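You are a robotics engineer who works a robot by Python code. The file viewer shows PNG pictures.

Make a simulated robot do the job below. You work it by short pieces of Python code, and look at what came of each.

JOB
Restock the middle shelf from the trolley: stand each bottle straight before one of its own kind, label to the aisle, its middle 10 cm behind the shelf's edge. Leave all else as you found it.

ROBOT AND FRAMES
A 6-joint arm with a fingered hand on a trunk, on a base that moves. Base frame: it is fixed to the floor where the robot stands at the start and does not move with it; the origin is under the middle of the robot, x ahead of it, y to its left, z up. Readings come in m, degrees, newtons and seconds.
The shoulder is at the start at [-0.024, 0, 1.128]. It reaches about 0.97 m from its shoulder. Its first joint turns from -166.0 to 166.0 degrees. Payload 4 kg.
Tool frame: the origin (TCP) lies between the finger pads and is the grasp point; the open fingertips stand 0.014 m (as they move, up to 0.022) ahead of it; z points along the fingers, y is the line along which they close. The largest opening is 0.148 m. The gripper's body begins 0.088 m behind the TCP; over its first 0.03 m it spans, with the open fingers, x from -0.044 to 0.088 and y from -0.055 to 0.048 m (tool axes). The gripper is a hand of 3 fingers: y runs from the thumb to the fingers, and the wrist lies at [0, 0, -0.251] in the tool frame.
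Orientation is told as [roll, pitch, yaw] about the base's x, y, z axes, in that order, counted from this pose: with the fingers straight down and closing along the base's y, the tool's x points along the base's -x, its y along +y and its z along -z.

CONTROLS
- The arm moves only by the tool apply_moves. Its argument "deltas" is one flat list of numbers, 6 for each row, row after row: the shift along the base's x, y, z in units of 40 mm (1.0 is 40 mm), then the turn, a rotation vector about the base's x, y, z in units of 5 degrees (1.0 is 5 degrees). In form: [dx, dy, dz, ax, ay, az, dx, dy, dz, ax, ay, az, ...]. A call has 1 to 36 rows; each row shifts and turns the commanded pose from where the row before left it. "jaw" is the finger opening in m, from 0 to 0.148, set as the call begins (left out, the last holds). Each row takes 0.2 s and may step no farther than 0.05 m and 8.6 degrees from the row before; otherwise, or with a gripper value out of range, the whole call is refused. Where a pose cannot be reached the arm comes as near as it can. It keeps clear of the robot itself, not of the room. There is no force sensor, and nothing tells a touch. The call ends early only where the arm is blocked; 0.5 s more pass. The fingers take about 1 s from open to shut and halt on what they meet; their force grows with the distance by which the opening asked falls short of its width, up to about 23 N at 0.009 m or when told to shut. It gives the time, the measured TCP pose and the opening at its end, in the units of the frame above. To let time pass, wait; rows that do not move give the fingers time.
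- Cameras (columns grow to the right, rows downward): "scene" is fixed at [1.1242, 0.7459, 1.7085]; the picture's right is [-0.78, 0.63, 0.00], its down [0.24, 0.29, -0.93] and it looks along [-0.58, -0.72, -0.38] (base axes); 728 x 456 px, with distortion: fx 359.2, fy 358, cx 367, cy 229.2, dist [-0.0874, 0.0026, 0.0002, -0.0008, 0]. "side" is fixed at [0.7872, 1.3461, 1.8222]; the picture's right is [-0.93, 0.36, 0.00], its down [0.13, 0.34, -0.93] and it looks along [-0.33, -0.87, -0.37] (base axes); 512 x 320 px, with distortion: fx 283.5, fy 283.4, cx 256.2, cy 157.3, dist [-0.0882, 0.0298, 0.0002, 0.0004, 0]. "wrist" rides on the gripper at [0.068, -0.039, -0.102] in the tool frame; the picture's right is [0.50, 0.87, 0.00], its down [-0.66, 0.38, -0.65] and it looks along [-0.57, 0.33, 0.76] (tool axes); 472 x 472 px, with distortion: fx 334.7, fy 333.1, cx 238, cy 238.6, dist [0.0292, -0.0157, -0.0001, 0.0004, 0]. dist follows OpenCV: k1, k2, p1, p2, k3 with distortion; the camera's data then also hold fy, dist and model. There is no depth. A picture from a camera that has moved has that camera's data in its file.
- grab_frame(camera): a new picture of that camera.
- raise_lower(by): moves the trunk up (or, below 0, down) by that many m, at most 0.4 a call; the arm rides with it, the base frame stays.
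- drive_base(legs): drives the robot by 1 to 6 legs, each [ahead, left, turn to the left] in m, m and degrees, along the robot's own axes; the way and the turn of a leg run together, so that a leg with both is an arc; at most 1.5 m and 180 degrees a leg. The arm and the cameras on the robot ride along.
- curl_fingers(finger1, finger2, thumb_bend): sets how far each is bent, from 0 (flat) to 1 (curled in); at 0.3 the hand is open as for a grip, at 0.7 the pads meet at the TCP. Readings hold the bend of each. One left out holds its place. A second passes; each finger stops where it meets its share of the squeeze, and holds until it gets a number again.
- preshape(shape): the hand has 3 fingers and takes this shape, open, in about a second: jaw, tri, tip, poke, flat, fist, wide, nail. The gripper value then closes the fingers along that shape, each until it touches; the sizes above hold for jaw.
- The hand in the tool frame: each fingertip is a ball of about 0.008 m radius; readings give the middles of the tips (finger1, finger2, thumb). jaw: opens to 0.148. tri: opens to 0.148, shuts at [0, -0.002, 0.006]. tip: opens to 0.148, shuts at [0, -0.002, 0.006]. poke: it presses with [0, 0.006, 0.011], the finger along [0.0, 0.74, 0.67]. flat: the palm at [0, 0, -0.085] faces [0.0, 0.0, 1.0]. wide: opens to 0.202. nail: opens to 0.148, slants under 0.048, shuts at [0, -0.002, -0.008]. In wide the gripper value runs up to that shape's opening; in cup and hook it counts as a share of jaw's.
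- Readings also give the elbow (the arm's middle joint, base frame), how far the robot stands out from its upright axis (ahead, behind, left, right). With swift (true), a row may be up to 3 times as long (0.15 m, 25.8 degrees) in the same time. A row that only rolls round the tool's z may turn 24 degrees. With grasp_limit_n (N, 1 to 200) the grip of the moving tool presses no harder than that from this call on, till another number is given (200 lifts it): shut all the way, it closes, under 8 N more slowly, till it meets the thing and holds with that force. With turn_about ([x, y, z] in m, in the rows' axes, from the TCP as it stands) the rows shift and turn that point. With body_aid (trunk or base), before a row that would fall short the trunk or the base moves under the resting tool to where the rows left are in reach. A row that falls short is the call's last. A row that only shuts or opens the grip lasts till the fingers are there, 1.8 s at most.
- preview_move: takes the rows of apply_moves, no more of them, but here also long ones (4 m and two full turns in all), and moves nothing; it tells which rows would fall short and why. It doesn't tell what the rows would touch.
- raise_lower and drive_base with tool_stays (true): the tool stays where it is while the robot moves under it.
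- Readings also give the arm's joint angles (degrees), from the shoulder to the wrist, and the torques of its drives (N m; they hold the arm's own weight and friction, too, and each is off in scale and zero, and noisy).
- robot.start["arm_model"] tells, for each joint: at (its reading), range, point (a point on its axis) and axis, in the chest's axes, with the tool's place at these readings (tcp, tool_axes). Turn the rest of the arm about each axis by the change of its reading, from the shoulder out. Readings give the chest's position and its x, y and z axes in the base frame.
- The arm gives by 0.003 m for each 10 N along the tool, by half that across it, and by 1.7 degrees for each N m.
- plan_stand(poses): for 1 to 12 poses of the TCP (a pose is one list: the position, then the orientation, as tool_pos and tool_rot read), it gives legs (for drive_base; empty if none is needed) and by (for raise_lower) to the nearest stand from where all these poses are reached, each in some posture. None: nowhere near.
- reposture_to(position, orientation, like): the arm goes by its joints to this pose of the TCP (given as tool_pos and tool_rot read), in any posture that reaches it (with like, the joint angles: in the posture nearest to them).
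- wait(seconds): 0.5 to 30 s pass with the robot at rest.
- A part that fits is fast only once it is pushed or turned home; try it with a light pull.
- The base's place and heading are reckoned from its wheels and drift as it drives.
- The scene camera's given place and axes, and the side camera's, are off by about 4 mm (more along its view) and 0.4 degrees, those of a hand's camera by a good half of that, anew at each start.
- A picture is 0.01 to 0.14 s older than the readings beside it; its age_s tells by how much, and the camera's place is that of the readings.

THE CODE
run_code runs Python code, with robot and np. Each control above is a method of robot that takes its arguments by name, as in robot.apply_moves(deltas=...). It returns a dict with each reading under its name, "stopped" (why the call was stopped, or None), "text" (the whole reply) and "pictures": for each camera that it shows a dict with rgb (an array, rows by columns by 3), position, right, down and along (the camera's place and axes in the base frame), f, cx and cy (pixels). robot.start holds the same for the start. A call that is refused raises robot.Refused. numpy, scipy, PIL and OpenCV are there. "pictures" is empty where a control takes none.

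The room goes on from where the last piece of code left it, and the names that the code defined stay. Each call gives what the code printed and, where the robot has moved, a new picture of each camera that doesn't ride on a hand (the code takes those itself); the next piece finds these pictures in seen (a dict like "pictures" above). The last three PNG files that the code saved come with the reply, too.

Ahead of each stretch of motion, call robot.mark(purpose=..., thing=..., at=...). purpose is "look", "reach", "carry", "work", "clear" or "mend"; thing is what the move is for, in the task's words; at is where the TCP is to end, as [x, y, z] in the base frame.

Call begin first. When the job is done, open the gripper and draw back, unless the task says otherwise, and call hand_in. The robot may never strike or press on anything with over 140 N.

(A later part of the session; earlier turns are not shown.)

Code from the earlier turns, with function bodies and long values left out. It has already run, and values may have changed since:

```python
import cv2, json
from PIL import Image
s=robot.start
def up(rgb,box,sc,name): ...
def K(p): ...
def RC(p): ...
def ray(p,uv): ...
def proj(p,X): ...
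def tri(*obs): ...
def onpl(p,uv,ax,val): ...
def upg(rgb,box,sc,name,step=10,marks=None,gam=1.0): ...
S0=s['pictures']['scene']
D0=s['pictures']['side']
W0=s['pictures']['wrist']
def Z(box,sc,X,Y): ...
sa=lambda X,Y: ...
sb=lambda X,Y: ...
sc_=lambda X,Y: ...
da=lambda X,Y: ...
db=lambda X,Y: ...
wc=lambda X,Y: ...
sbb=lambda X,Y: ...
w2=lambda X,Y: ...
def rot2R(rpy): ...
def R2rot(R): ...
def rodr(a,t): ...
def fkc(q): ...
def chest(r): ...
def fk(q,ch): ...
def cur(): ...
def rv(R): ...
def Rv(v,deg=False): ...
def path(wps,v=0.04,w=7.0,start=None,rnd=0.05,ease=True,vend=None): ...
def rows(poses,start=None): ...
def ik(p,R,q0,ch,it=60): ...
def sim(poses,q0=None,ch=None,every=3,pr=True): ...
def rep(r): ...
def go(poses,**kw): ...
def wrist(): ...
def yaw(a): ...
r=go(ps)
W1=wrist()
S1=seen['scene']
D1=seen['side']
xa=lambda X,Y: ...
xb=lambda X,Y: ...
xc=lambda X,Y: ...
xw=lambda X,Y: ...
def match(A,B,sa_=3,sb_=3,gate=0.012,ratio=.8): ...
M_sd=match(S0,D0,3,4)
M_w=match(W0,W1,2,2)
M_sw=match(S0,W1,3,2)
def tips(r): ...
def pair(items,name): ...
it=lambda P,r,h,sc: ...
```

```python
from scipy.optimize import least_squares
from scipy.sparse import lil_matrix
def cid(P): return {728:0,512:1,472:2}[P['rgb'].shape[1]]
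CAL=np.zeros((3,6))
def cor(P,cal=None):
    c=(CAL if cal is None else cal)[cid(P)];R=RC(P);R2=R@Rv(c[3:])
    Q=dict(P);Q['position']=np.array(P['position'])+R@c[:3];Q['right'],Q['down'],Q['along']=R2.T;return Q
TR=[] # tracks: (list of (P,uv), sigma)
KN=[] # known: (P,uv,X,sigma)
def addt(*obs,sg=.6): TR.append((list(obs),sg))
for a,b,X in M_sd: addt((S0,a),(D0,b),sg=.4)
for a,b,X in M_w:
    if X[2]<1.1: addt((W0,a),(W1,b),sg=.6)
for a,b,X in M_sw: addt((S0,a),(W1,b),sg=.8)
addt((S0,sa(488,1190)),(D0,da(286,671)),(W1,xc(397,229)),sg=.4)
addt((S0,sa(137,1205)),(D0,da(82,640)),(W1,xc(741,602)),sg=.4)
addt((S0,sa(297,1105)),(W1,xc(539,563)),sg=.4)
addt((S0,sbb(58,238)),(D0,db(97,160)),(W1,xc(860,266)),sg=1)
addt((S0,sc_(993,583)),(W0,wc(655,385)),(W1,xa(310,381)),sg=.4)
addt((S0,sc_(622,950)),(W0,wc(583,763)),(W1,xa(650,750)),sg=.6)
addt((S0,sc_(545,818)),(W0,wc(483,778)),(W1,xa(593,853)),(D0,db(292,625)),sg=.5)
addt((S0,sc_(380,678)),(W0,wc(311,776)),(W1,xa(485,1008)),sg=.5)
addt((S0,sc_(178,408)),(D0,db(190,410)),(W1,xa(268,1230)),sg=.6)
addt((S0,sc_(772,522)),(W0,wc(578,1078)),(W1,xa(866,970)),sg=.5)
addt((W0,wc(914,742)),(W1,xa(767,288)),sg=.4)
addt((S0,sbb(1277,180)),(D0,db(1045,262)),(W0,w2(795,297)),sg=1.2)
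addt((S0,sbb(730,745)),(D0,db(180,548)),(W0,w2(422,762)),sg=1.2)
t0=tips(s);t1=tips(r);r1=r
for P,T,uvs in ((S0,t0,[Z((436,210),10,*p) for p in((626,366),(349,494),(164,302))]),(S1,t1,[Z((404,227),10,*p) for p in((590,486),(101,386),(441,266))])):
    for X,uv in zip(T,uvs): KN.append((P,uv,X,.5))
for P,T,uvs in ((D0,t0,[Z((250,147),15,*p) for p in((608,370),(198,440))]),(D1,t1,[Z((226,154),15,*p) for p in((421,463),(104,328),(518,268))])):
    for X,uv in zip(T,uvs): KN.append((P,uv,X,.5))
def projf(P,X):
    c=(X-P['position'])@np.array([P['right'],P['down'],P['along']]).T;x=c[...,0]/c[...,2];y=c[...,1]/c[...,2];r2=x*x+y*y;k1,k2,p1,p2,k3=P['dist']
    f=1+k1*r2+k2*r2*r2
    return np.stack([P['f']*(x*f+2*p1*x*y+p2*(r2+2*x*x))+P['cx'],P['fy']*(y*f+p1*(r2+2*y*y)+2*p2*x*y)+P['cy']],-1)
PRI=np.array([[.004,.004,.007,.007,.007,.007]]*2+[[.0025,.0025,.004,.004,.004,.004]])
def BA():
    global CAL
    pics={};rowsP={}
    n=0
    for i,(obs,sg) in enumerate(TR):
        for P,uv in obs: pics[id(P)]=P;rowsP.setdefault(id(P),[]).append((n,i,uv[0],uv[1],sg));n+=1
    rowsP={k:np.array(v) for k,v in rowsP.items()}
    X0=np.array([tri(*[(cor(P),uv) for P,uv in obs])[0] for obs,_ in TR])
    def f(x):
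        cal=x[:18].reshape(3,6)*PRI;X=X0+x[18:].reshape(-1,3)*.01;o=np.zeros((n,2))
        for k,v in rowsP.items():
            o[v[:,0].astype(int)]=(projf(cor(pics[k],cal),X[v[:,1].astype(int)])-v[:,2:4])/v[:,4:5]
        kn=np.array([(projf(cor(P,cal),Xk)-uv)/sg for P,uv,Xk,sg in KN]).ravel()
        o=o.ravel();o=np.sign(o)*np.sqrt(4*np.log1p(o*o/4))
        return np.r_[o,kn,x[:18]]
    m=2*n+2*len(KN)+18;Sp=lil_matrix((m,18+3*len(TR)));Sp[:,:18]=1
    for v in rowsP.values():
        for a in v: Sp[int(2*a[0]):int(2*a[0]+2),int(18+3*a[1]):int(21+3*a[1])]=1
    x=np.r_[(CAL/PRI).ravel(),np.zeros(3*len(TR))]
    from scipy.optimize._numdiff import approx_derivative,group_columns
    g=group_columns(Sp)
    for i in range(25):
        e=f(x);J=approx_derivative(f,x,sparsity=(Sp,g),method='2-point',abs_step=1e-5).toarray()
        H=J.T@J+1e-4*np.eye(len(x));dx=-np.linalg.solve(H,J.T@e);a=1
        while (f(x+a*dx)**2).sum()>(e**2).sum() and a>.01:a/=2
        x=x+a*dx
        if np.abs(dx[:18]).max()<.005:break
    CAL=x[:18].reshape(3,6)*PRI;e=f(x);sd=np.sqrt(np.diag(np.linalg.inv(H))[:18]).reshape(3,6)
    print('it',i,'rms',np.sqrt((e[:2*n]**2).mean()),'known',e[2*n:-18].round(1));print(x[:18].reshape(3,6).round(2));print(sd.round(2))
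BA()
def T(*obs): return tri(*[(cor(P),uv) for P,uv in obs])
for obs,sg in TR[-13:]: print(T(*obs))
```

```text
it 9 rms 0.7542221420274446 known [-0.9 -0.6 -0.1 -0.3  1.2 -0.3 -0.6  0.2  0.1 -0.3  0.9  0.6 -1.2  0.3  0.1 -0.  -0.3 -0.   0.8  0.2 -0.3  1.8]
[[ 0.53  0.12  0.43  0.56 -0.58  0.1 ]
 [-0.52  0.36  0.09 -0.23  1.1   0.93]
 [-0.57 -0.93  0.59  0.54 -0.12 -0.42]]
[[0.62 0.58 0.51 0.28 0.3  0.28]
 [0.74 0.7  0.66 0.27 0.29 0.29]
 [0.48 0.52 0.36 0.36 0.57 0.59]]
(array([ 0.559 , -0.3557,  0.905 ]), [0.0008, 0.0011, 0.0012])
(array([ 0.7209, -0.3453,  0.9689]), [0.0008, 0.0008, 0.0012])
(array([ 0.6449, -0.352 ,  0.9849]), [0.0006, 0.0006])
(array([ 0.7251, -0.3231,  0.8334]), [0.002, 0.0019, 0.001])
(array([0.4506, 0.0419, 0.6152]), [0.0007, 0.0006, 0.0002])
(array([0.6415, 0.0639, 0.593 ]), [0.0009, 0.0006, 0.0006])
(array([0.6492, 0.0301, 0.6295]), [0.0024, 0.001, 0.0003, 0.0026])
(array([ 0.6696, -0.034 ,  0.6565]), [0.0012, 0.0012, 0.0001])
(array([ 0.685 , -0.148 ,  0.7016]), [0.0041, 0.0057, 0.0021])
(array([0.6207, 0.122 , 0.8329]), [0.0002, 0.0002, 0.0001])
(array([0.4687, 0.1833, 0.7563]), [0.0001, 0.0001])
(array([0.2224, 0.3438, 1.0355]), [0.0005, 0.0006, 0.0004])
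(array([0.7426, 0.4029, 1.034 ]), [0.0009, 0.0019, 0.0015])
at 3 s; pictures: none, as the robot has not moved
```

```python
def PL(P,uv,ax,val): return onpl(cor(P),uv,ax,val)
print('shelf')
print('tag1 BR',T((S0,sa(727,1099)),(D0,da(438,645))))
print('tag2 BL',T((S0,sb(243,1190)),(D0,da(719,593))))
print('tag2 BR',T((S0,sb(420,1110)),(D0,da(852,565))))
print('utag BL',T((S0,sa(382,355)),(D0,da(219,222))))
print('utag BR',T((S0,sa(651,277)),(D0,da(386,198))))
print('brown1 cap',T((S0,sa(738,262)),(D0,da(550,202))))
print('brown2 cap',T((S0,sa(927,212)),(D0,da(681,178))))
print('spray1 neck',T((S0,sa(133,365)),(D0,da(200,218))))
for z in (.995,1.0,1.005,1.01):
    print(z,'scene',np.array([PL(S0,uv,2,z)[:2] for uv in (sa(200,1100),sa(425,1003),sb(150,1060),sb(550,905),sb(870,760))]).round(3).tolist())
    print(z,'side',np.array([PL(D0,uv,2,z)[:2] for uv in (da(130,585),da(500,520),da(680,487),da(950,440))]).round(3).tolist())
    print(z,'w',np.array([PL(W1,uv,2,z)[:2] for uv in (xc(290,523),xc(635,690),xc(900,822),xc(1075,905))]).round(3).tolist())
print('P1 name',T((W0,wc(627,548)),(W1,xa(455,533))))
print('P1 neck',T((W0,wc(655,715)),(W1,xa(637,638))))
print('P2 neck',T((S0,sc_(200,545)),(W1,xa(370,1165))))
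print('P2 basecorner far',T((S0,sc_(530,975)),(W0,wc(575,800)),(W1,xa(668,805))))
print('P2 basecorner near',T((S0,sc_(705,800)),(W0,wc(570,705)),(W1,xa(590,712))))
print('P2 name ends',T((S0,sc_(420,620)),(W0,wc(311,748)),(W1,xa(458,975))),T((S0,sc_(342,730)),(W0,wc(311,805)),(W1,xa(513,1040))))
print('G2 head back',T((S0,sc_(925,405)),(W0,wc(630,882)),(W1,xa(712,750))))
print('B1 tree tip',T((W0,wc(427,532)),(W1,xa(331,733))))
print('B1 tree base',T((W0,wc(445,467)),(W1,xa(284,657))))
print('B1 text',T((W0,wc(385,487)),(W1,xa(268,735))))
print('B1 base',T((W0,wc(457,230)),(W1,xa(110,480))))
print('B1 neck',T((W0,wc(352,632)),(W1,xa(395,860))))
print('G1 glass G',T((W0,wc(130,245)),(W1,xb(545,405))))
print('G1 Gleam G',T((W0,wc(113,108)),(W1,xb(402,312))))
print('G1 stripe',T((W0,wc(82,165)),(W1,xb(452,392))))
print('rim rear far',T((W0,w2(346,668)),(S0,sbb(590,705))))
print('rim rear near',T((S0,sbb(1118,217)),(W0,w2(608,192))))
print('rim front near',T((S0,sbb(410,70)),(D0,db(490,68)),(W1,xw(82,590))))
print('flap',T((W0,wc(1100,400)),(W0,wc(1100,400)),(D0,db(745,640))),T((W0,wc(865,1035)),(W1,xw(897,343))),T((W0,w2(366,520)),(W1,xw(1035,405))))
print(np.array([T((W0,a),(W1,b))[0] for a,b,X in M_w if .5<X[2]<1.0]).round(3))
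```

```text
shelf
tag1 BR (array([ 0.4286, -0.36  ,  0.9001]), [0.0008, 0.0008])
tag2 BL (array([ 0.1693, -0.3661,  0.9005]), [0.0011, 0.0011])
tag2 BR (array([ 0.0352, -0.3762,  0.899 ]), [0.0009, 0.0009])
utag BL (array([ 0.5801, -0.3437,  1.3033]), [0.0002, 0.0002])
utag BR (array([ 0.4466, -0.36  ,  1.3033]), [0.0012, 0.0012])
brown1 cap (array([ 0.2443, -0.6047,  1.2094]), [0.0034, 0.0034])
brown2 cap (array([ 0.1098, -0.6217,  1.2102]), [0.0009, 0.0009])
spray1 neck (array([ 0.5592, -0.6468,  1.2152]), [0.0007, 0.0007])
0.995 scene [[0.682, -0.364], [0.57, -0.376], [0.229, -0.367], [-0.059, -0.377], [-0.368, -0.408]]
0.995 side [[0.676, -0.379], [0.361, -0.388], [0.194, -0.396], [-0.074, -0.403]]
0.995 w [[0.576, -0.379], [0.709, -0.374], [0.836, -0.371], [0.932, -0.365]]
1.0 scene [[0.685, -0.356], [0.574, -0.369], [0.235, -0.36], [-0.05, -0.369], [-0.358, -0.4]]
1.0 side [[0.676, -0.368], [0.364, -0.378], [0.198, -0.386], [-0.069, -0.392]]
1.0 w [[0.571, -0.37], [0.703, -0.365], [0.828, -0.362], [0.922, -0.357]]
1.005 scene [[0.688, -0.349], [0.578, -0.361], [0.242, -0.352], [-0.042, -0.361], [-0.347, -0.392]]
1.005 side [[0.677, -0.358], [0.366, -0.367], [0.201, -0.375], [-0.064, -0.382]]
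1.005 w [[0.567, -0.362], [0.696, -0.356], [0.82, -0.353], [0.912, -0.348]]
1.01 scene [[0.691, -0.341], [0.582, -0.353], [0.248, -0.344], [-0.034, -0.353], [-0.337, -0.384]]
1.01 side [[0.678, -0.347], [0.369, -0.357], [0.205, -0.364], [-0.059, -0.371]]
1.01 w [[0.563, -0.353], [0.69, -0.348], [0.811, -0.345], [0.902, -0.34]]
P1 name (array([0.5233, 0.0517, 0.6072]), [0.0001, 0.0001])
P1 neck (array([0.595 , 0.0852, 0.603 ]), [0.001, 0.001])
P2 neck (array([ 0.6963, -0.1087,  0.6752]), [0.0008, 0.0008])
P2 basecorner far (array([0.6684, 0.0584, 0.5906]), [0.0066, 0.0076, 0.0014])
P2 basecorner near (array([0.5982, 0.0559, 0.6259]), [0.0006, 0.0036, 0.0039])
P2 name ends (array([ 0.6484, -0.0344,  0.6662]), [0.0051, 0.0012, 0.004]) (array([ 0.6899, -0.0324,  0.65  ]), [0.0022, 0.0013, 0.0034])
G2 head back (array([0.5432, 0.1118, 0.8174]), [0.0065, 0.0039, 0.0054])
B1 tree tip (array([ 0.5511, -0.0221,  0.6268]), [0.0018, 0.0018])
B1 tree base (array([ 0.5184, -0.0198,  0.6286]), [0.0003, 0.0003])
B1 text (array([ 0.5341, -0.0377,  0.6401]), [0.0012, 0.0012])
B1 base (array([ 0.4444, -0.0456,  0.5853]), [0.0019, 0.0019])
B1 neck (array([ 0.6142, -0.0391,  0.6182]), [0.0016, 0.0016])
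G1 glass G (array([ 0.4932, -0.1383,  0.6358]), [0.0009, 0.0009])
G1 Gleam G (array([ 0.4499, -0.15  ,  0.6367]), [0.0001, 0.0001])
G1 stripe (array([ 0.4771, -0.1598,  0.6295]), [0.0006, 0.0006])
rim rear far (array([0.7395, 0.3102, 0.9637]), [0.0002, 0.0002])
rim rear near (array([0.2418, 0.2551, 0.9642]), [0.0011, 0.0011])
rim front near (array([ 0.3982, -0.3259,  0.8517]), [0.0058, 0.004, 0.0075])
flap (array([0.3559, 0.1954, 0.6568]), [0.0024, 0.0024, 0.0049]) (array([0.6544, 0.2292, 0.6871]), [0.0007, 0.0007]) (array([0.6382, 0.2718, 0.8621]), [0.0012, 0.0012])
[[ 0.532 -0.214  0.54 ]
 [ 0.478 -0.164  0.635]
 [ 0.465 -0.162  0.64 ]
 [ 0.47  -0.138  0.61 ]
 [ 0.634 -0.051  0.674]
 [ 0.591 -0.058  0.668]
 [ 0.646 -0.035  0.681]
 [ 0.678 -0.037  0.659]
 [ 0.645 -0.024  0.671]
 [ 0.678 -0.024  0.652]
 [ 0.523 -0.053  0.645]
 [ 0.777 -0.022  0.541]
 [ 0.645 -0.017  0.658]
 [ 0.694 -0.012  0.631]
 [ 0.585 -0.026  0.65 ]
 [ 0.494 -0.046  0.628]
 [ 0.681 -0.     0.63 ]
 [ 0.639  0.007  0.672]
 [ 0.566 -0.015  0.633]
 [ 0.689  0.01   0.618]
 [ 0.539 -0.02   0.634]
 [ 0.53  -0.02   0.632]
 [ 0.635  0.013  0.65 ]
 [ 0.52  -0.02   0.634]
 [ 0.514 -0.02   0.633]
 [ 0.64   0.015  0.64 ]
 [ 0.524 -0.016  0.629]
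 [ 0.606 -0.009  0.574]
 [ 0.678  0.023  0.611]
 [ 0.651  0.027  0.631]
 [ 0.65   0.03   0.627]
 [ 0.627  0.029  0.637]
 [ 0.671  0.035  0.61 ]
 [ 0.633  0.035  0.636]
 [ 0.681  0.042  0.6  ]
 [ 0.637  0.048  0.626]
 [ 0.749  0.181  0.922]
 [ 0.613  0.113  0.828]
 [ 0.638  0.061  0.583]
 [ 0.508  0.038  0.61 ]
 [ 0.458  0.025  0.616]
 [ 0.614  0.067  0.59 ]
 [ 0.48   0.039  0.613]
 [ 0.486  0.042  0.615]
 [ 0.448  0.03   0.614]
 [ 0.485  0.046  0.616]
 [ 0.599  0.081  0.604]
 [ 0.513  0.057  0.616]
 [ 0.493  0.051  0.615]
 [ 0.482  0.048  0.614]
 [ 0.52   0.06   0.612]
 [ 0.476  0.048  0.607]
 [ 0.486  0.055  0.609]
 [ 0.499  0.06   0.609]
 [ 0.454  0.05   0.616]
 [ 0.453  0.056  0.618]
 [ 0.446  0.052  0.61 ]
 [ 0.439  0.053  0.612]
 [ 0.712  0.175  0.612]
 [ 0.705  0.165  0.532]
 [ 0.714  0.206  0.639]
 [ 0.708  0.201  0.62 ]
 [ 0.518  0.204  0.989]
 [ 0.716  0.198  0.545]
 [ 0.461  0.111  0.553]
 [ 0.699  0.222  0.646]
 [ 0.701  0.251  0.709]
 [ 0.647  0.228  0.691]
 [ 0.441  0.14   0.599]
 [ 0.448  0.16   0.511]
 [ 0.448  0.192  0.7  ]
 [ 0.475  0.248  0.873]
 [ 0.472  0.25   0.874]
 [ 0.541  0.295  0.757]
 [ 0.499  0.283  0.742]]
at 3 s; pictures: none, as the robot has not moved
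```

```python
def rect(P,o,ex,ey,xr,yr,res=0.0004,grid=.02,gam=.75):
    P=cor(P);xs=np.arange(xr[0],xr[1],res);ys=np.arange(yr[1],yr[0],-res)
    X=np.array(o)+xs[None,:,None]*np.array(ex)+ys[:,None,None]*np.array(ey)
    uv=projf(P,X).astype(np.float32);im=cv2.remap(P['rgb'],uv[...,0],uv[...,1],cv2.INTER_CUBIC)
    im=((im/255.)**gam*255).astype(np.uint8)
    for x in np.arange(np.ceil(xr[0]/grid)*grid,xr[1],grid):
        u=int(round((x-xr[0])/res));cv2.line(im,(u,0),(u,8),(255,255,0),1);cv2.putText(im,'%d'%round(x*100),(u-8,20),0,.38,(255,255,0),1)
        for y in np.arange(np.ceil(yr[0]/grid)*grid,yr[1],grid): cv2.circle(im,(u,int(round((yr[1]-y)/res))),1,(255,0,0),-1)
    for y in np.arange(np.ceil(yr[0]/grid)*grid,yr[1],grid):
        v=int(round((yr[1]-y)/res));cv2.line(im,(0,v),(8,v),(255,255,0),1);cv2.putText(im,'%d'%round(y*100),(10,v+4),0,.38,(255,255,0),1)
    return im
def save(im,n): Image.fromarray(im).save(n)
sl=np.array([0,1,-.11])
save(rect(W1,[0,0,.605],[1,0,0],sl,(.3,.78),(-.27,.27),.00045),'a.png')
save(rect(W1,[0,0,.575],[1,0,0],sl,(.3,.78),(-.27,.27),.00045),'b.png')
save(rect(W0,[0,0,.575],[1,0,0],sl,(.3,.78),(-.27,.27),.00045),'c.png')
```

```text
at 3 s; pictures: a.png, b.png, c.png
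```

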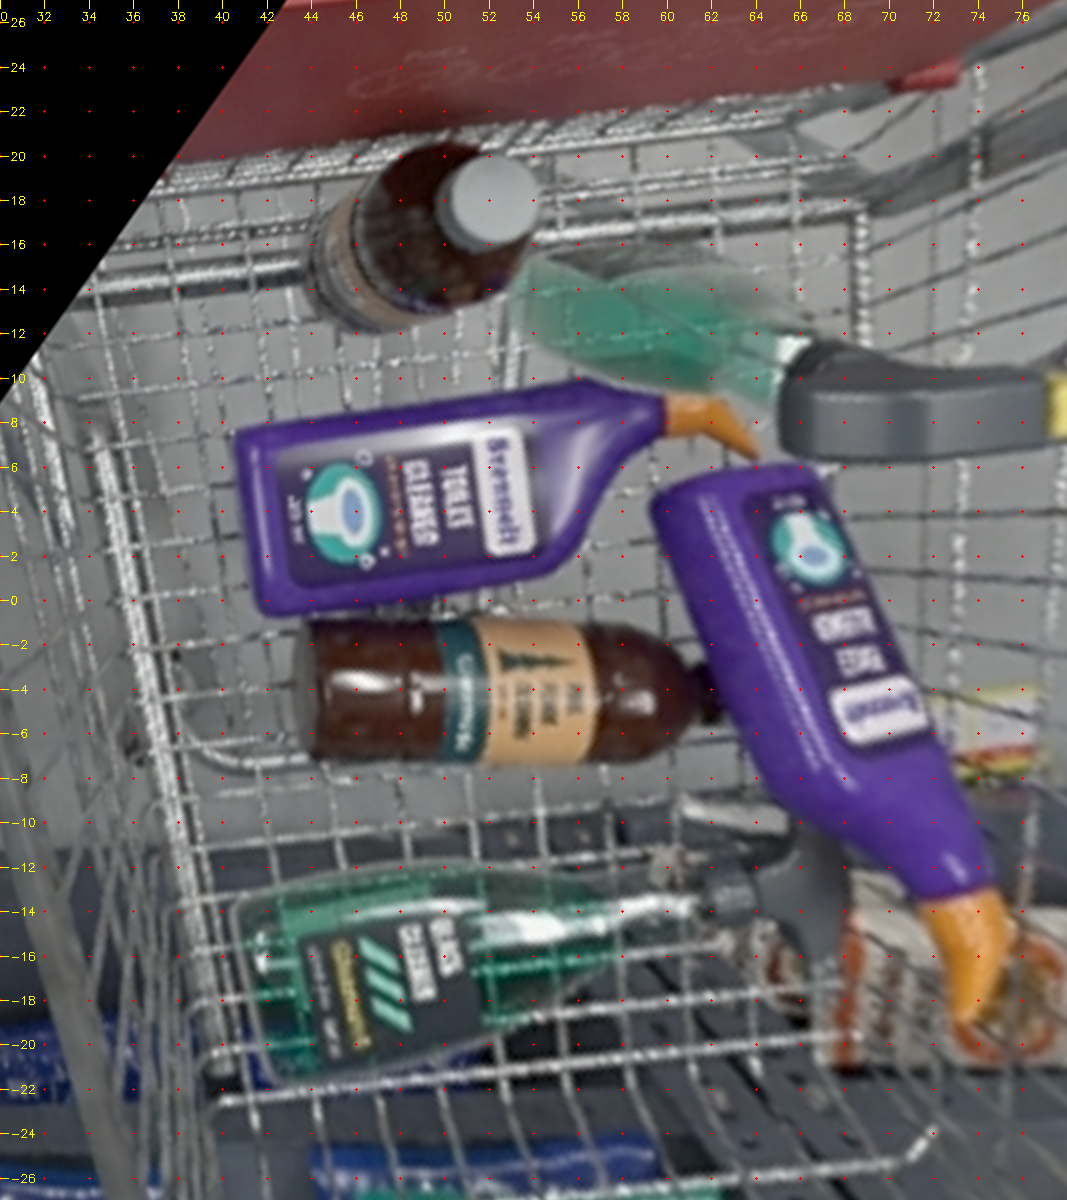

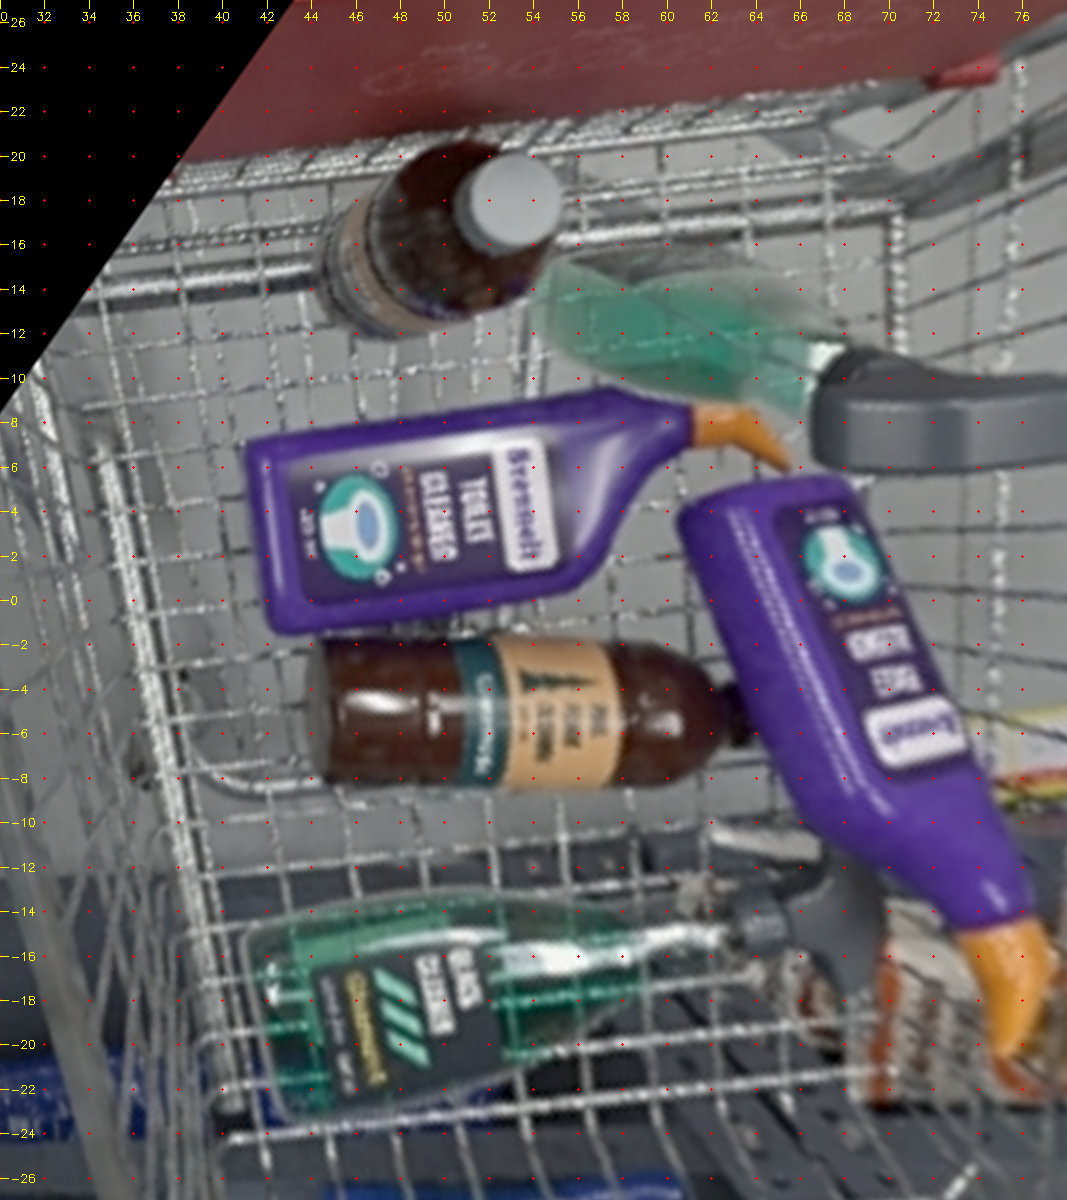

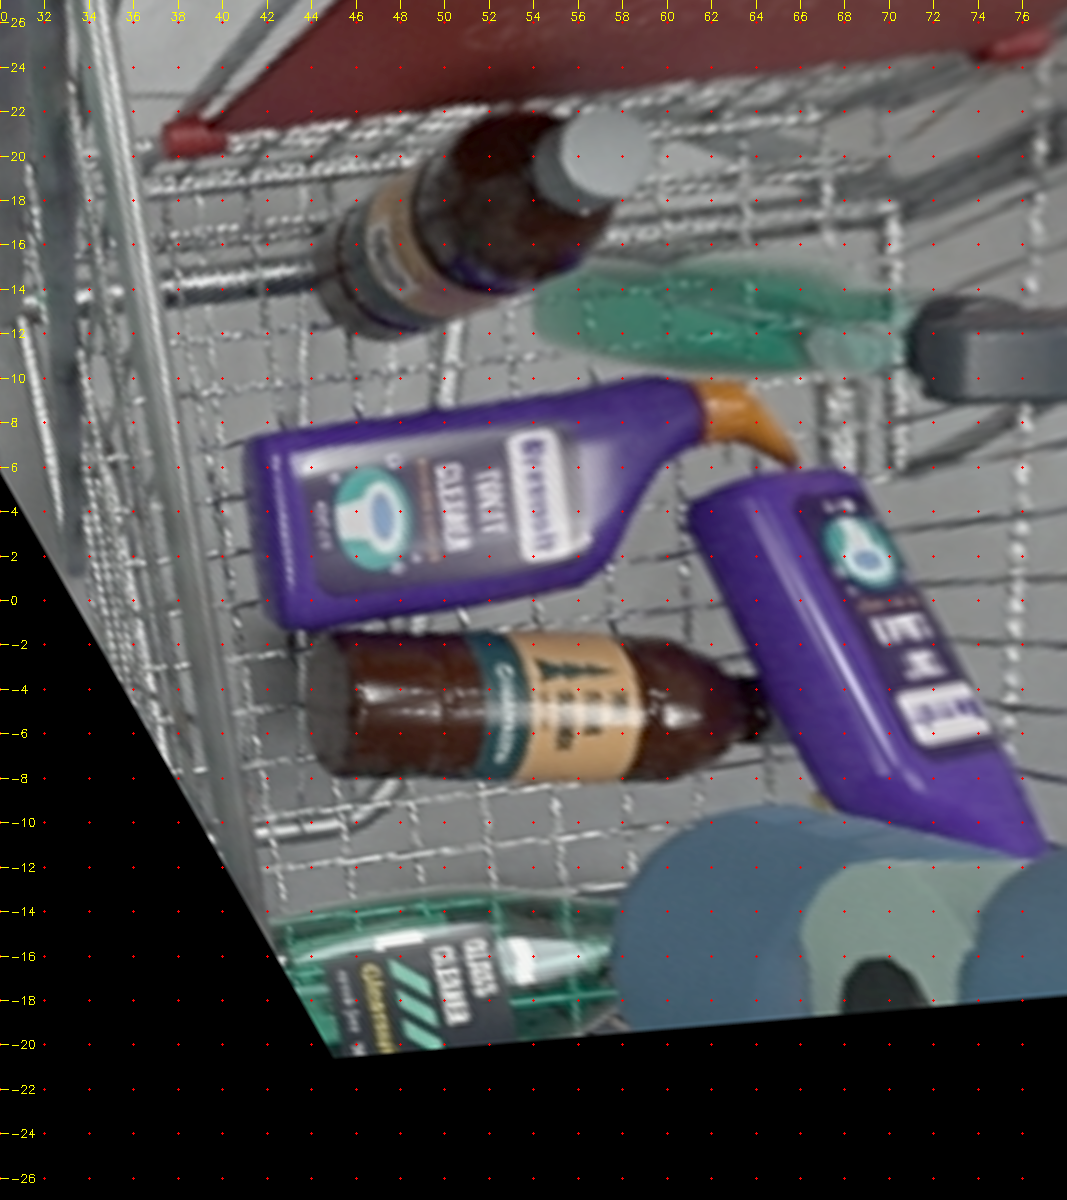

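```python
ps=path([([.57,-.01,.93],yaw(-20))]);sim(ps)
robot.mark(purpose='reach',thing='purple toilet cleaner bottle lying on top in the trolley',at=[.57,-.01,.93])
r2=go(ps);W2=wrist();upg(W2['rgb'],(0,0,472,472),2.5,'a.png',step=20,gam=.8)
```

```text
0 [0.369 0.143 1.207] [-22.  -2.  98.  -3.  77.  -4.] dq 3 err 0.0000 elb [0.05 0.01 1.5 ] wr [0.37 0.14 1.46]
3 [0.427 0.099 1.127] [-13.   7. 100.  -2.  66. -25.] dq 7 err 0.0000 elb [0.1  0.02 1.48] wr [0.43 0.1  1.38]
6 [0.486 0.054 1.045] [ -6.  19.  96.  -1.  58. -45.] dq 6 err 0.0000 elb [0.18 0.02 1.45] wr [0.49 0.05 1.3 ]
9 [0.546 0.008 0.963] [ -1.  33.  87.  -0.  53. -64.] dq 6 err 0.0000 elb [0.25 0.   1.39] wr [0.55 0.01 1.21]
11 [ 0.57 -0.01  0.93] [  1.  39.  81.   0.  52. -71.] dq 2 err 0.0000 elb [ 0.27 -0.    1.36] wr [ 0.57 -0.01  1.18]
{'stopped': None, 'clock': 5.5, 'tool_pos': [0.5704, -0.0094, 0.931], 'tool_rot': [0.1, 0.1, -20.1], 'finger_gap': 0.1479, 'bend': [0.3, 0.3, 0.3], 'joint angles': [1.1, 38.7, 0.0, 81.1, 0.4, 52.7, -71.3]}
err [0.0004 0.0006 0.001 ] [ 0.13  0.06 -0.1 ]
at 6 s; pictures: scene, side, a.png
```

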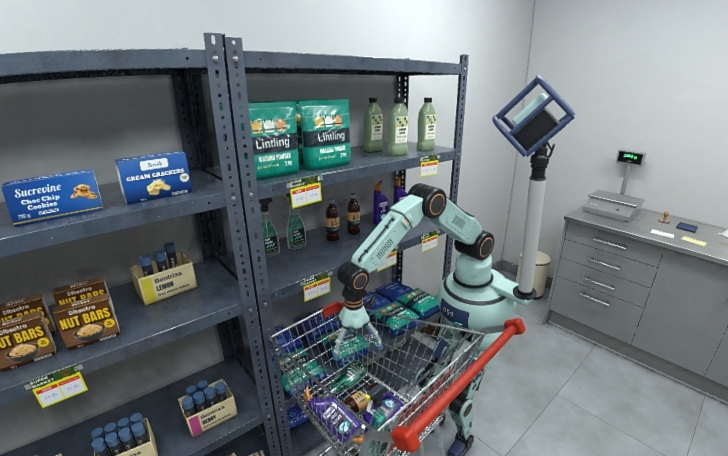

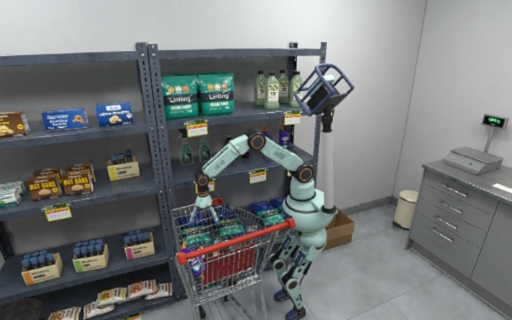

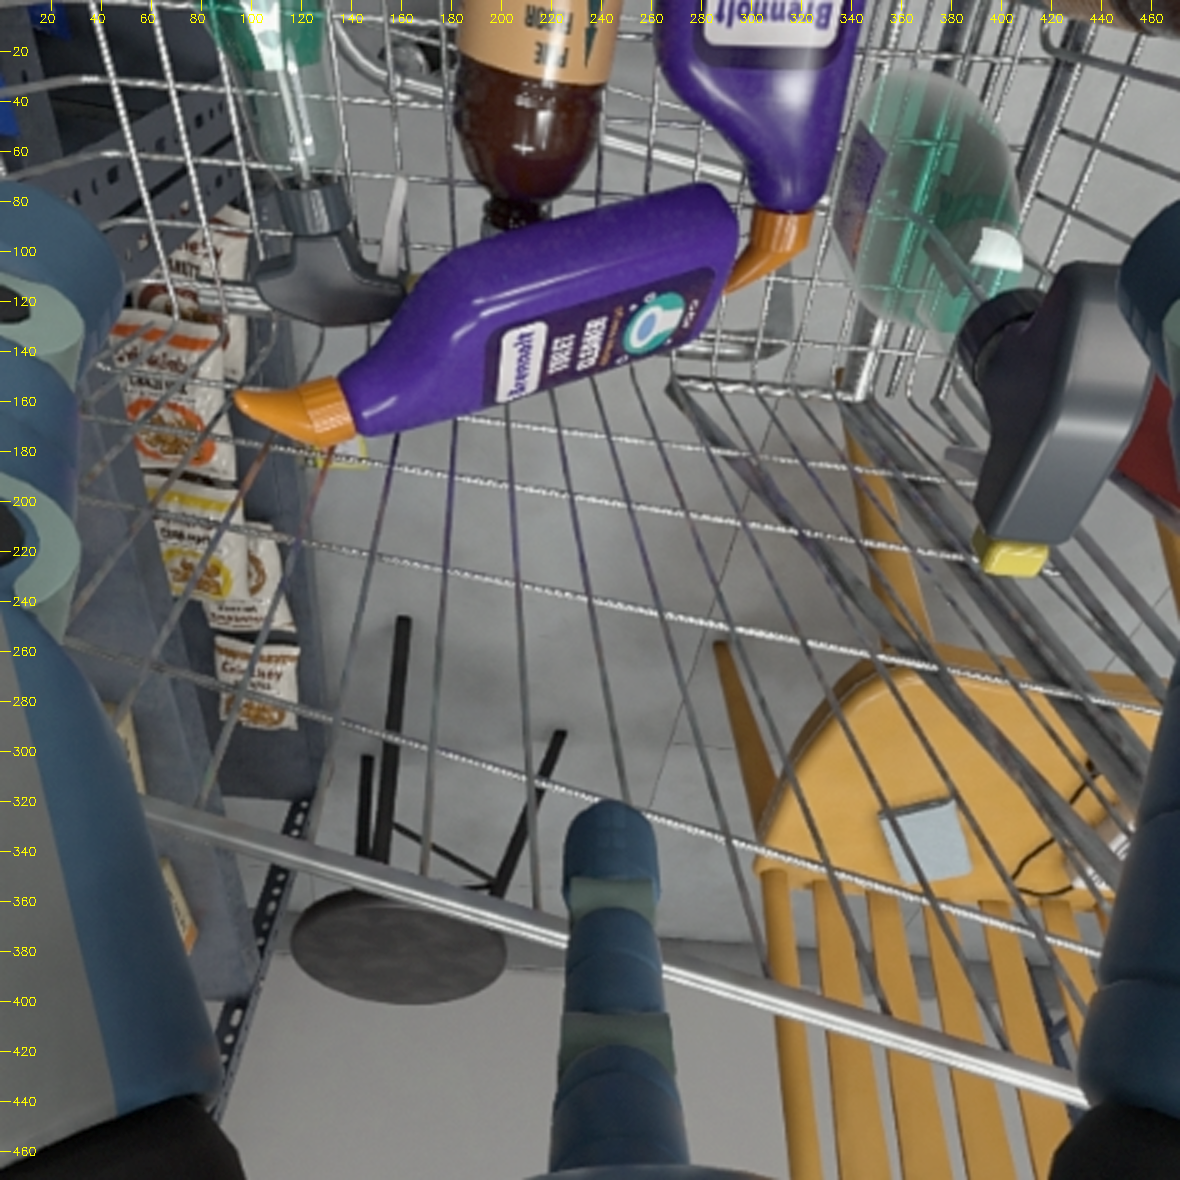

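```python
S2=seen['scene'];D2=seen['side']
upg(W2['rgb'],(80,0,350,230),5,'a.png',gam=.75)
upg(W2['rgb'],(300,0,472,240),5,'b.png',gam=.7)
pair([it(S2,r2,36,10),it(D2,r2,24,15)],'c.png')
M_12=match(W1,W2,2,2);M_02=match(W0,W2,2,2);print(len(M_12),len(M_02))
```

```text
316 306 10 [[377.5, 345.4], [334.4, 355.3], [345.8, 327.7]]
181 194 15 [[217.7, 222.7], [191.6, 222.7], [207.8, 210.9]]
48 15
at 6 s; pictures: b.png, t.png, c.png
```

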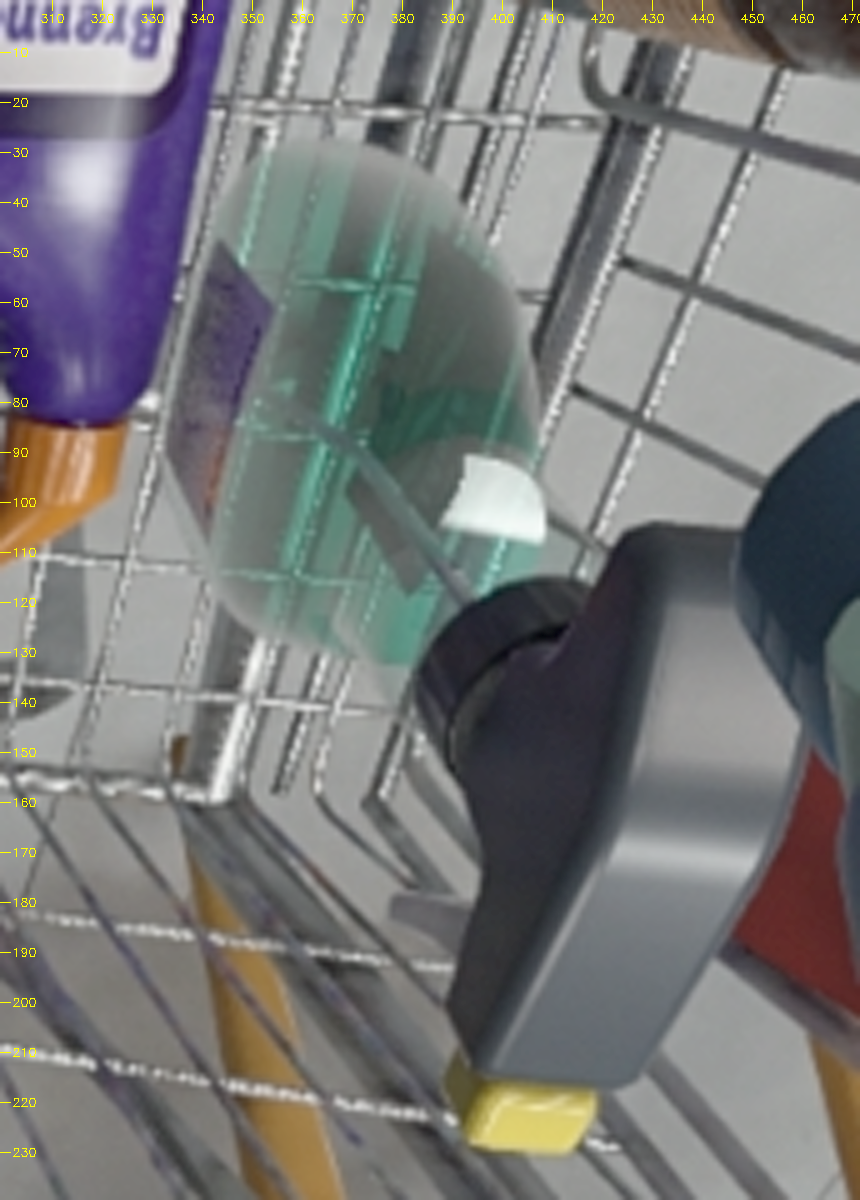

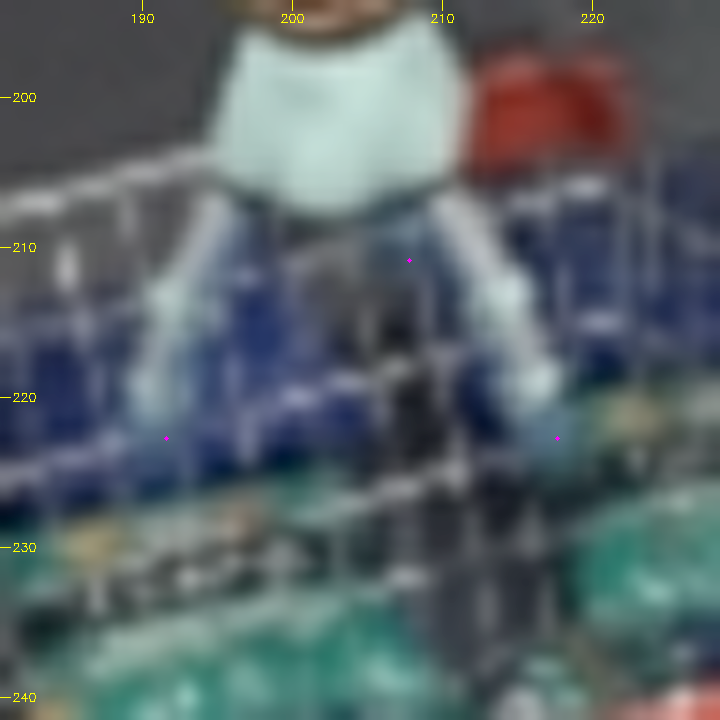

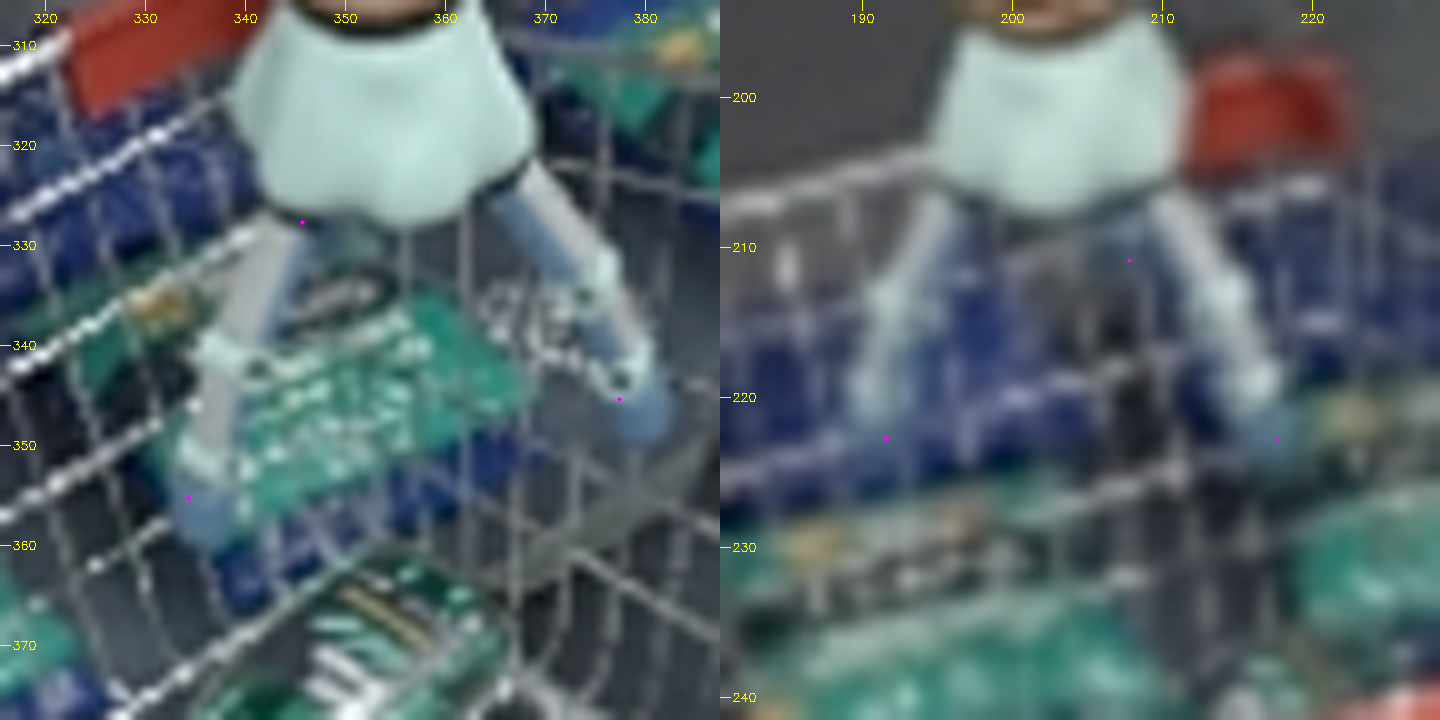

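View /workdir/runs/start0/a.png

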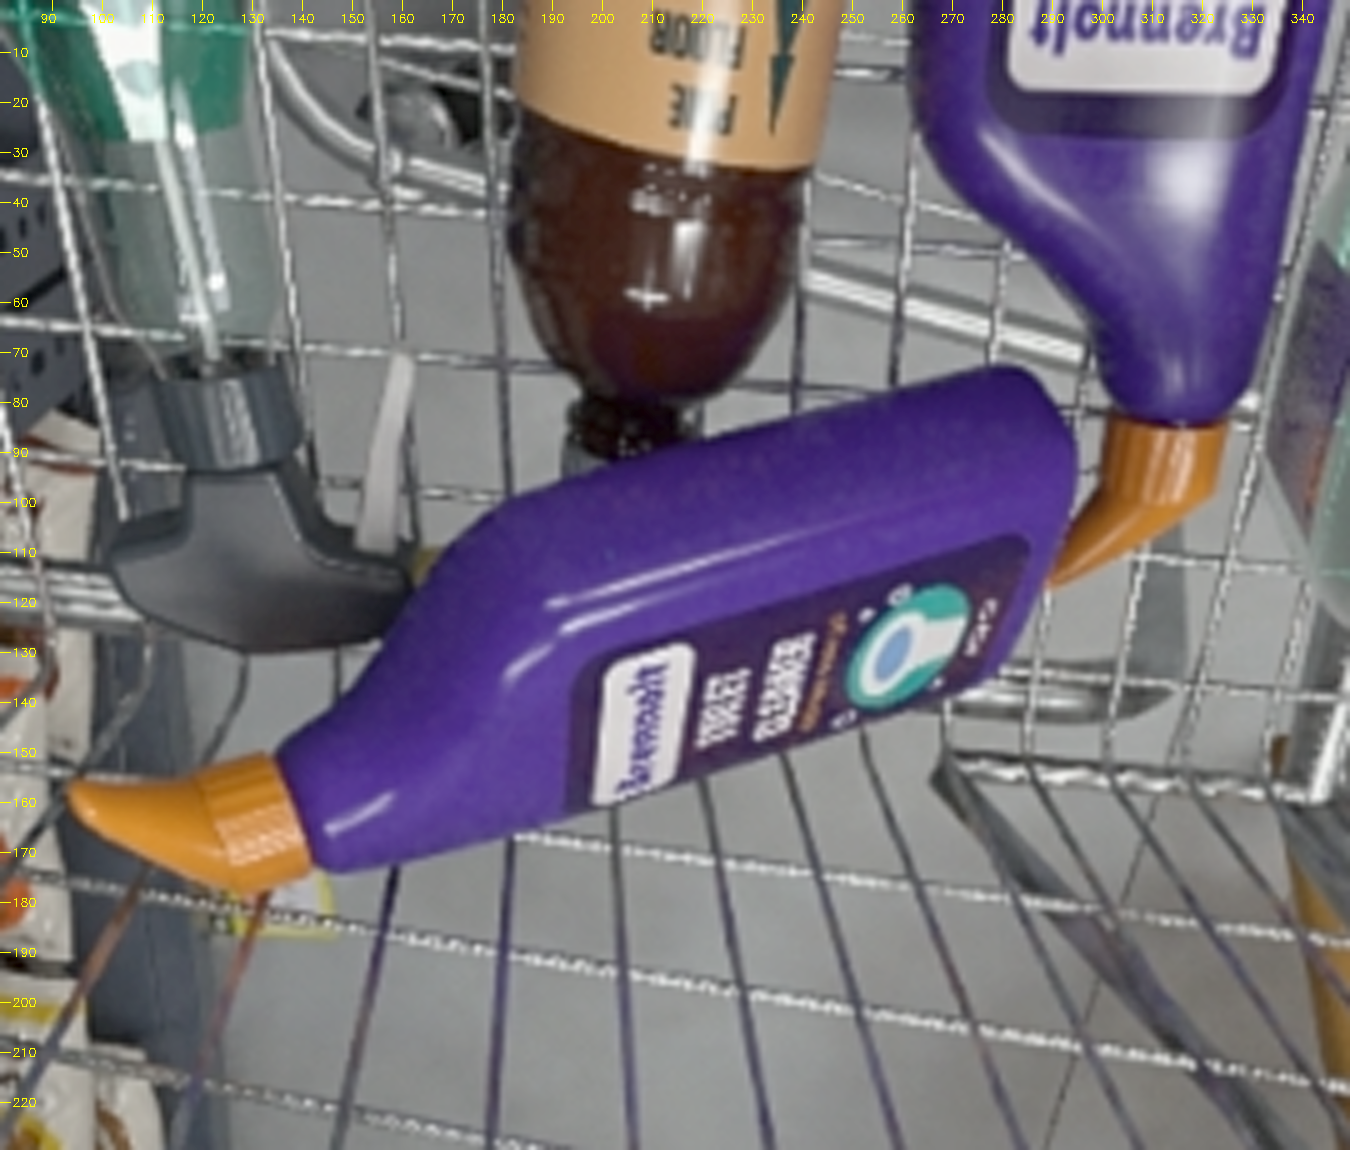

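```python
ya=lambda X,Y:Z((80,0),5,X,Y); yb=lambda X,Y:Z((300,0),5,X,Y); yw=lambda X,Y:Z((0,0),2.5,X,Y)
for a,b,X in M_12: addt((W1,a),(W2,b),sg=.8)
addt((S0,sc_(545,818)),(W0,wc(483,778)),(W1,xa(593,853)),(W2,ya(908,648)),sg=.5)
addt((S0,sc_(380,678)),(W0,wc(311,776)),(W1,xa(485,1008)),(W2,ya(643,725)),sg=.6)
addt((S0,sc_(772,522)),(W0,wc(578,1078)),(W1,xa(866,970)),(W2,yb(527,1118)),sg=.8)
addt((W0,wc(427,532)),(W1,xa(331,733)),(W2,ya(773,135)),sg=.6)
addt((S0,sc_(622,950)),(W0,wc(583,763)),(W1,xa(650,750)),(W2,ya(1050,583)),sg=.8)
t2=tips(r2)
for X,p in zip(t2,((638,412),(203,518))): KN.append((S2,Z((316,306),10,*p),X,.6))
BA()
for obs,sg in TR[-5:]: print(T(*obs))
def rays(P,uv):
    P=cor(P);n=cv2.undistortPointsIter(np.array(uv,float).reshape(-1,1,2),K(P),np.array(P['dist'],float),None,None,(3,30,1e-9))[:,0]
    d=np.c_[n,np.ones(len(n))]@RC(P).T;return np.array(P['position']),d/np.linalg.norm(d,axis=1)[:,None]
# bottle frame: x=u (right as seen from the front), y=-label normal, z=up
def sdf(X,M):
    h=X[...,2];cu=np.interp(h,M['h'],M['c']);a=np.interp(h,M['h'],M['a']);b=np.interp(h,M['h'],M['b']);e=np.interp(h,M['h'],M['e'])
    u=np.abs(X[...,0]-cu)+1e-9;n=np.abs(X[...,1])+1e-9;g=((u/a)**e+(n/b)**e)**(1/e);d=np.hypot(u,n)*(1-1/g)
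    return np.maximum(np.maximum(d,-h),h-M['h'][-1])
def silres(o,d,pose,M):
    p,R=pose;c=p+R[:,2]*M['h'][-1]/2;t=((c-o)@d.T)[:,None]+np.linspace(-.15,.15,151)[None]
    X=(o+t[...,None]*d[:,None,:]-p)@R;return sdf(X,M).min(1)
def mesh(M,nh=40,na=40):
    hs=np.unique(np.r_[M['h'],np.linspace(0,M['h'][-1],nh)]);th=np.linspace(0,2*np.pi,na,endpoint=False);o=[]
    for h in hs:
        cu,a,b,e=[np.interp(h,M['h'],M[k]) for k in 'cabe']
        o.append(np.c_[cu+a*np.sign(np.cos(th))*np.abs(np.cos(th))**(2/e),b*np.sign(np.sin(th))*np.abs(np.sin(th))**(2/e),np.full(na,h)])
    return np.array(o)
def overlay(P,items,box,sc,gam=.75,pts=None):
    x0,y0,x1,y1=box;im=cv2.resize(P['rgb'][y0:y1,x0:x1],None,fx=sc,fy=sc,interpolation=cv2.INTER_CUBIC);im=((im/255.)**gam*255).astype(np.uint8);Q=cor(P)
    tr=lambda X:((projf(Q,X)-[x0,y0]+.5)*sc-.5)
    for pose,M in items:
        m=np.zeros(im.shape[:2],np.uint8);V=tr(mesh(M)@pose[1].T+pose[0])
        for i in range(len(V)-1): cv2.fillConvexPoly(m,cv2.convexHull(np.vstack([V[i],V[i+1]]).round().astype(np.int32)),255)
        cv2.drawContours(im,cv2.findContours(m,cv2.RETR_LIST,cv2.CHAIN_APPROX_NONE)[0],-1,(0,255,0),1)
        for L in M.get('L',{}).values(): cv2.circle(im,tuple(tr(pose[1]@np.array(L)+pose[0]).round().astype(int).tolist()),2,(255,0,0),-1)
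    if pts is not None:
        for q in tr(np.array(pts)): cv2.circle(im,tuple(q.round().astype(int).tolist()),2,(255,255,0),-1)
    return im
def pmask(P,sc=4):
    im=cv2.resize(P['rgb'],None,fx=sc,fy=sc,interpolation=cv2.INTER_CUBIC).astype(float)
    return ((im[...,2]-im[...,1]>22)&(im[...,0]-im[...,1]>4)).astype(np.uint8)
def contour(mask,seed,sc=4,step=10):
    m=cv2.morphologyEx(mask,cv2.MORPH_OPEN,np.ones((5,5),np.uint8));cs=cv2.findContours(m,cv2.RETR_EXTERNAL,cv2.CHAIN_APPROX_NONE)[0]
    c=max(cs,key=lambda c:cv2.pointPolygonTest(c,(float(seed[0]*sc),float(seed[1]*sc)),True))[:,0][::step]
    c=(c+.5)/sc-.5;H,W=np.array(mask.shape)/sc;return c[(c[:,0]>2)&(c[:,1]>2)&(c[:,0]<W-3)&(c[:,1]<H-3)]
def frame(up,n):
    up=np.array(up,float)/np.linalg.norm(up);n=np.array(n,float);n-=up*(n@up);n/=np.linalg.norm(n);y=-n;return np.c_[np.cross(y,up),y,up]
def MPf(x):
    a,b,e,hs,cn,hn,lg,nm,tu,th,am_,cm=x
    return dict(h=[0,.004,hs,hs+.012,hs+.028,hs+.044,hn,hn+.016,th],c=[0,0,0,-.002,cm,cn,cn,cn,tu],a=[a-.003,a,a,a-.003,am_,.015,.0115,.011,.003],b=[b-.003,b,b,b-.001,b-.003,.014,.0115,.011,.003],e=[e,e,e,e,2.5,2,2,2,2],L=dict(logo=[0,-b,lg],name=[0,-b,nm],tip=[tu,0,th]))
x0=np.array([.0415,.021,3.5,.13,-.02,.1925,.038,.1115,.0035,.23,.027,-.012])
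PO={'P1':(np.array([.413,.0355,.594]),frame([.99,.14,0],[0,0,1])),'P2':(np.array([.631,.055,.598]),frame([.282,-.884,.373],[.3,.43,.85]))}
SIL={'P1':[(W0,wc(655,385)),(W1,xa(310,381)),(W2,ya(1150,200))],'P2':[(W0,wc(400,700)),(W1,xa(480,900)),(W2,ya(700,560))]}
SIL={k:[rays(P,contour(pmask(P),sd)) for P,sd in v] for k,v in SIL.items()}
LM={'P1':[('logo',S0,sc_(993,583)),('logo',W0,wc(655,385)),('logo',W1,xa(310,381)),('name',W0,wc(627,548)),('name',W1,xa(455,533)),('tip',S0,sc_(622,950)),('tip',W0,wc(583,763)),('tip',W1,xa(650,750)),('tip',W2,ya(1050,583))],
'P2':[('logo',S0,sc_(545,818)),('logo',W0,wc(483,778)),('logo',W1,xa(593,853)),('logo',W2,ya(908,648)),('name',S0,sc_(380,678)),('name',W0,wc(311,776)),('name',W1,xa(485,1008)),('name',W2,ya(643,725)),('tip',S0,sc_(178,408)),('tip',W1,xa(268,1230)),('tip',W2,ya(68,790))]}
def upd(pose,x): return pose[0]+x[:3],Rv(x[3:6]*10)@pose[1]
def lmres(pose,M,lms):
    o=[]
    for nm,P,uv in lms:
        O,d=ray(cor(P),uv);v=pose[0]+pose[1]@np.array(M['L'][nm])-O;o+=list(v-d*(v@d))
    return np.array(o)
def f(x):
    M=MPf(x[12:]);o=[]
    for i,k in enumerate(('P1','P2')):
        ps_=upd(PO[k],x[6*i:6*i+6]);o+=[silres(O,d,ps_,M)*.5 for O,d in SIL[k]]+[lmres(ps_,M,LM[k])]
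    return np.concatenate(o)*1000
sol=least_squares(f,np.r_[np.zeros(12),x0],loss='cauchy',f_scale=.7,x_scale=np.r_[np.full(14,.001),.2,np.full(9,.001)],diff_step=None,max_nfev=40)
MP=MPf(sol.x[12:]);print(sol.x[12:])
for i,k in enumerate(('P1','P2')): PO[k]=upd(PO[k],sol.x[6*i:6*i+6]);print(k,PO[k])
its=[(PO['P1'],MP),(PO['P2'],MP)]
save(overlay(W2,its,(80,0,350,200),4),'a.png');save(np.hstack([overlay(W1,its,(180,50,300,250),5),overlay(S0,its,(300,356,420,456),10)[:,:900]]),'b.png')
```

```text
it 10 rms 0.769548902479323 known [-0.8 -0.5  0.  -0.3  1.3 -0.2 -0.4  0.2  0.3 -0.3  1.   0.7 -1.2  0.3  0.2 -0.1 -0.3 -0.   0.8  0.2 -0.2  1.8 -1.4  0.6 -1.  -0.6]
[[ 0.45  0.21  0.34  0.6  -0.59  0.03]
 [-0.53  0.49 -0.02 -0.17  1.08  0.86]
 [-1.19 -0.98  0.48  0.46  0.57 -0.79]]
[[0.59 0.55 0.33 0.28 0.29 0.21]
 [0.72 0.69 0.48 0.26 0.28 0.23]
 [0.34 0.46 0.28 0.27 0.31 0.32]]
(array([0.6483, 0.0306, 0.6319]), [0.0006, 0.0005, 0.0007, 0.0007])
(array([ 0.6694, -0.0325,  0.6573]), [0.0022, 0.0006, 0.0007, 0.0022])
(array([0.6211, 0.1219, 0.8325]), [0.0003, 0.0006, 0.0004, 0.0005])
(array([ 0.5501, -0.0205,  0.6307]), [0.0018, 0.0019, 0.0008])
(array([0.6411, 0.0655, 0.5948]), [0.001, 0.0015, 0.0011, 0.0025])
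[ 0.0431  0.0251  2.2035  0.1271 -0.0221  0.1892  0.0421  0.1134  0.0022  0.2317  0.029  -0.016 ]
P1 (array([0.4126, 0.0347, 0.6035]), array([[ 0.143 , -0.0281,  0.9893],
       [-0.9803, -0.1418,  0.1377],
       [ 0.1364, -0.9895, -0.0479]]))
P2 (array([0.6285, 0.0517, 0.5929]), array([[-0.901 , -0.374 ,  0.2198],
       [ 0.024 , -0.549 , -0.8355],
       [ 0.4332, -0.7475,  0.5036]]))
at 6 s; pictures: a.png, b.png
```

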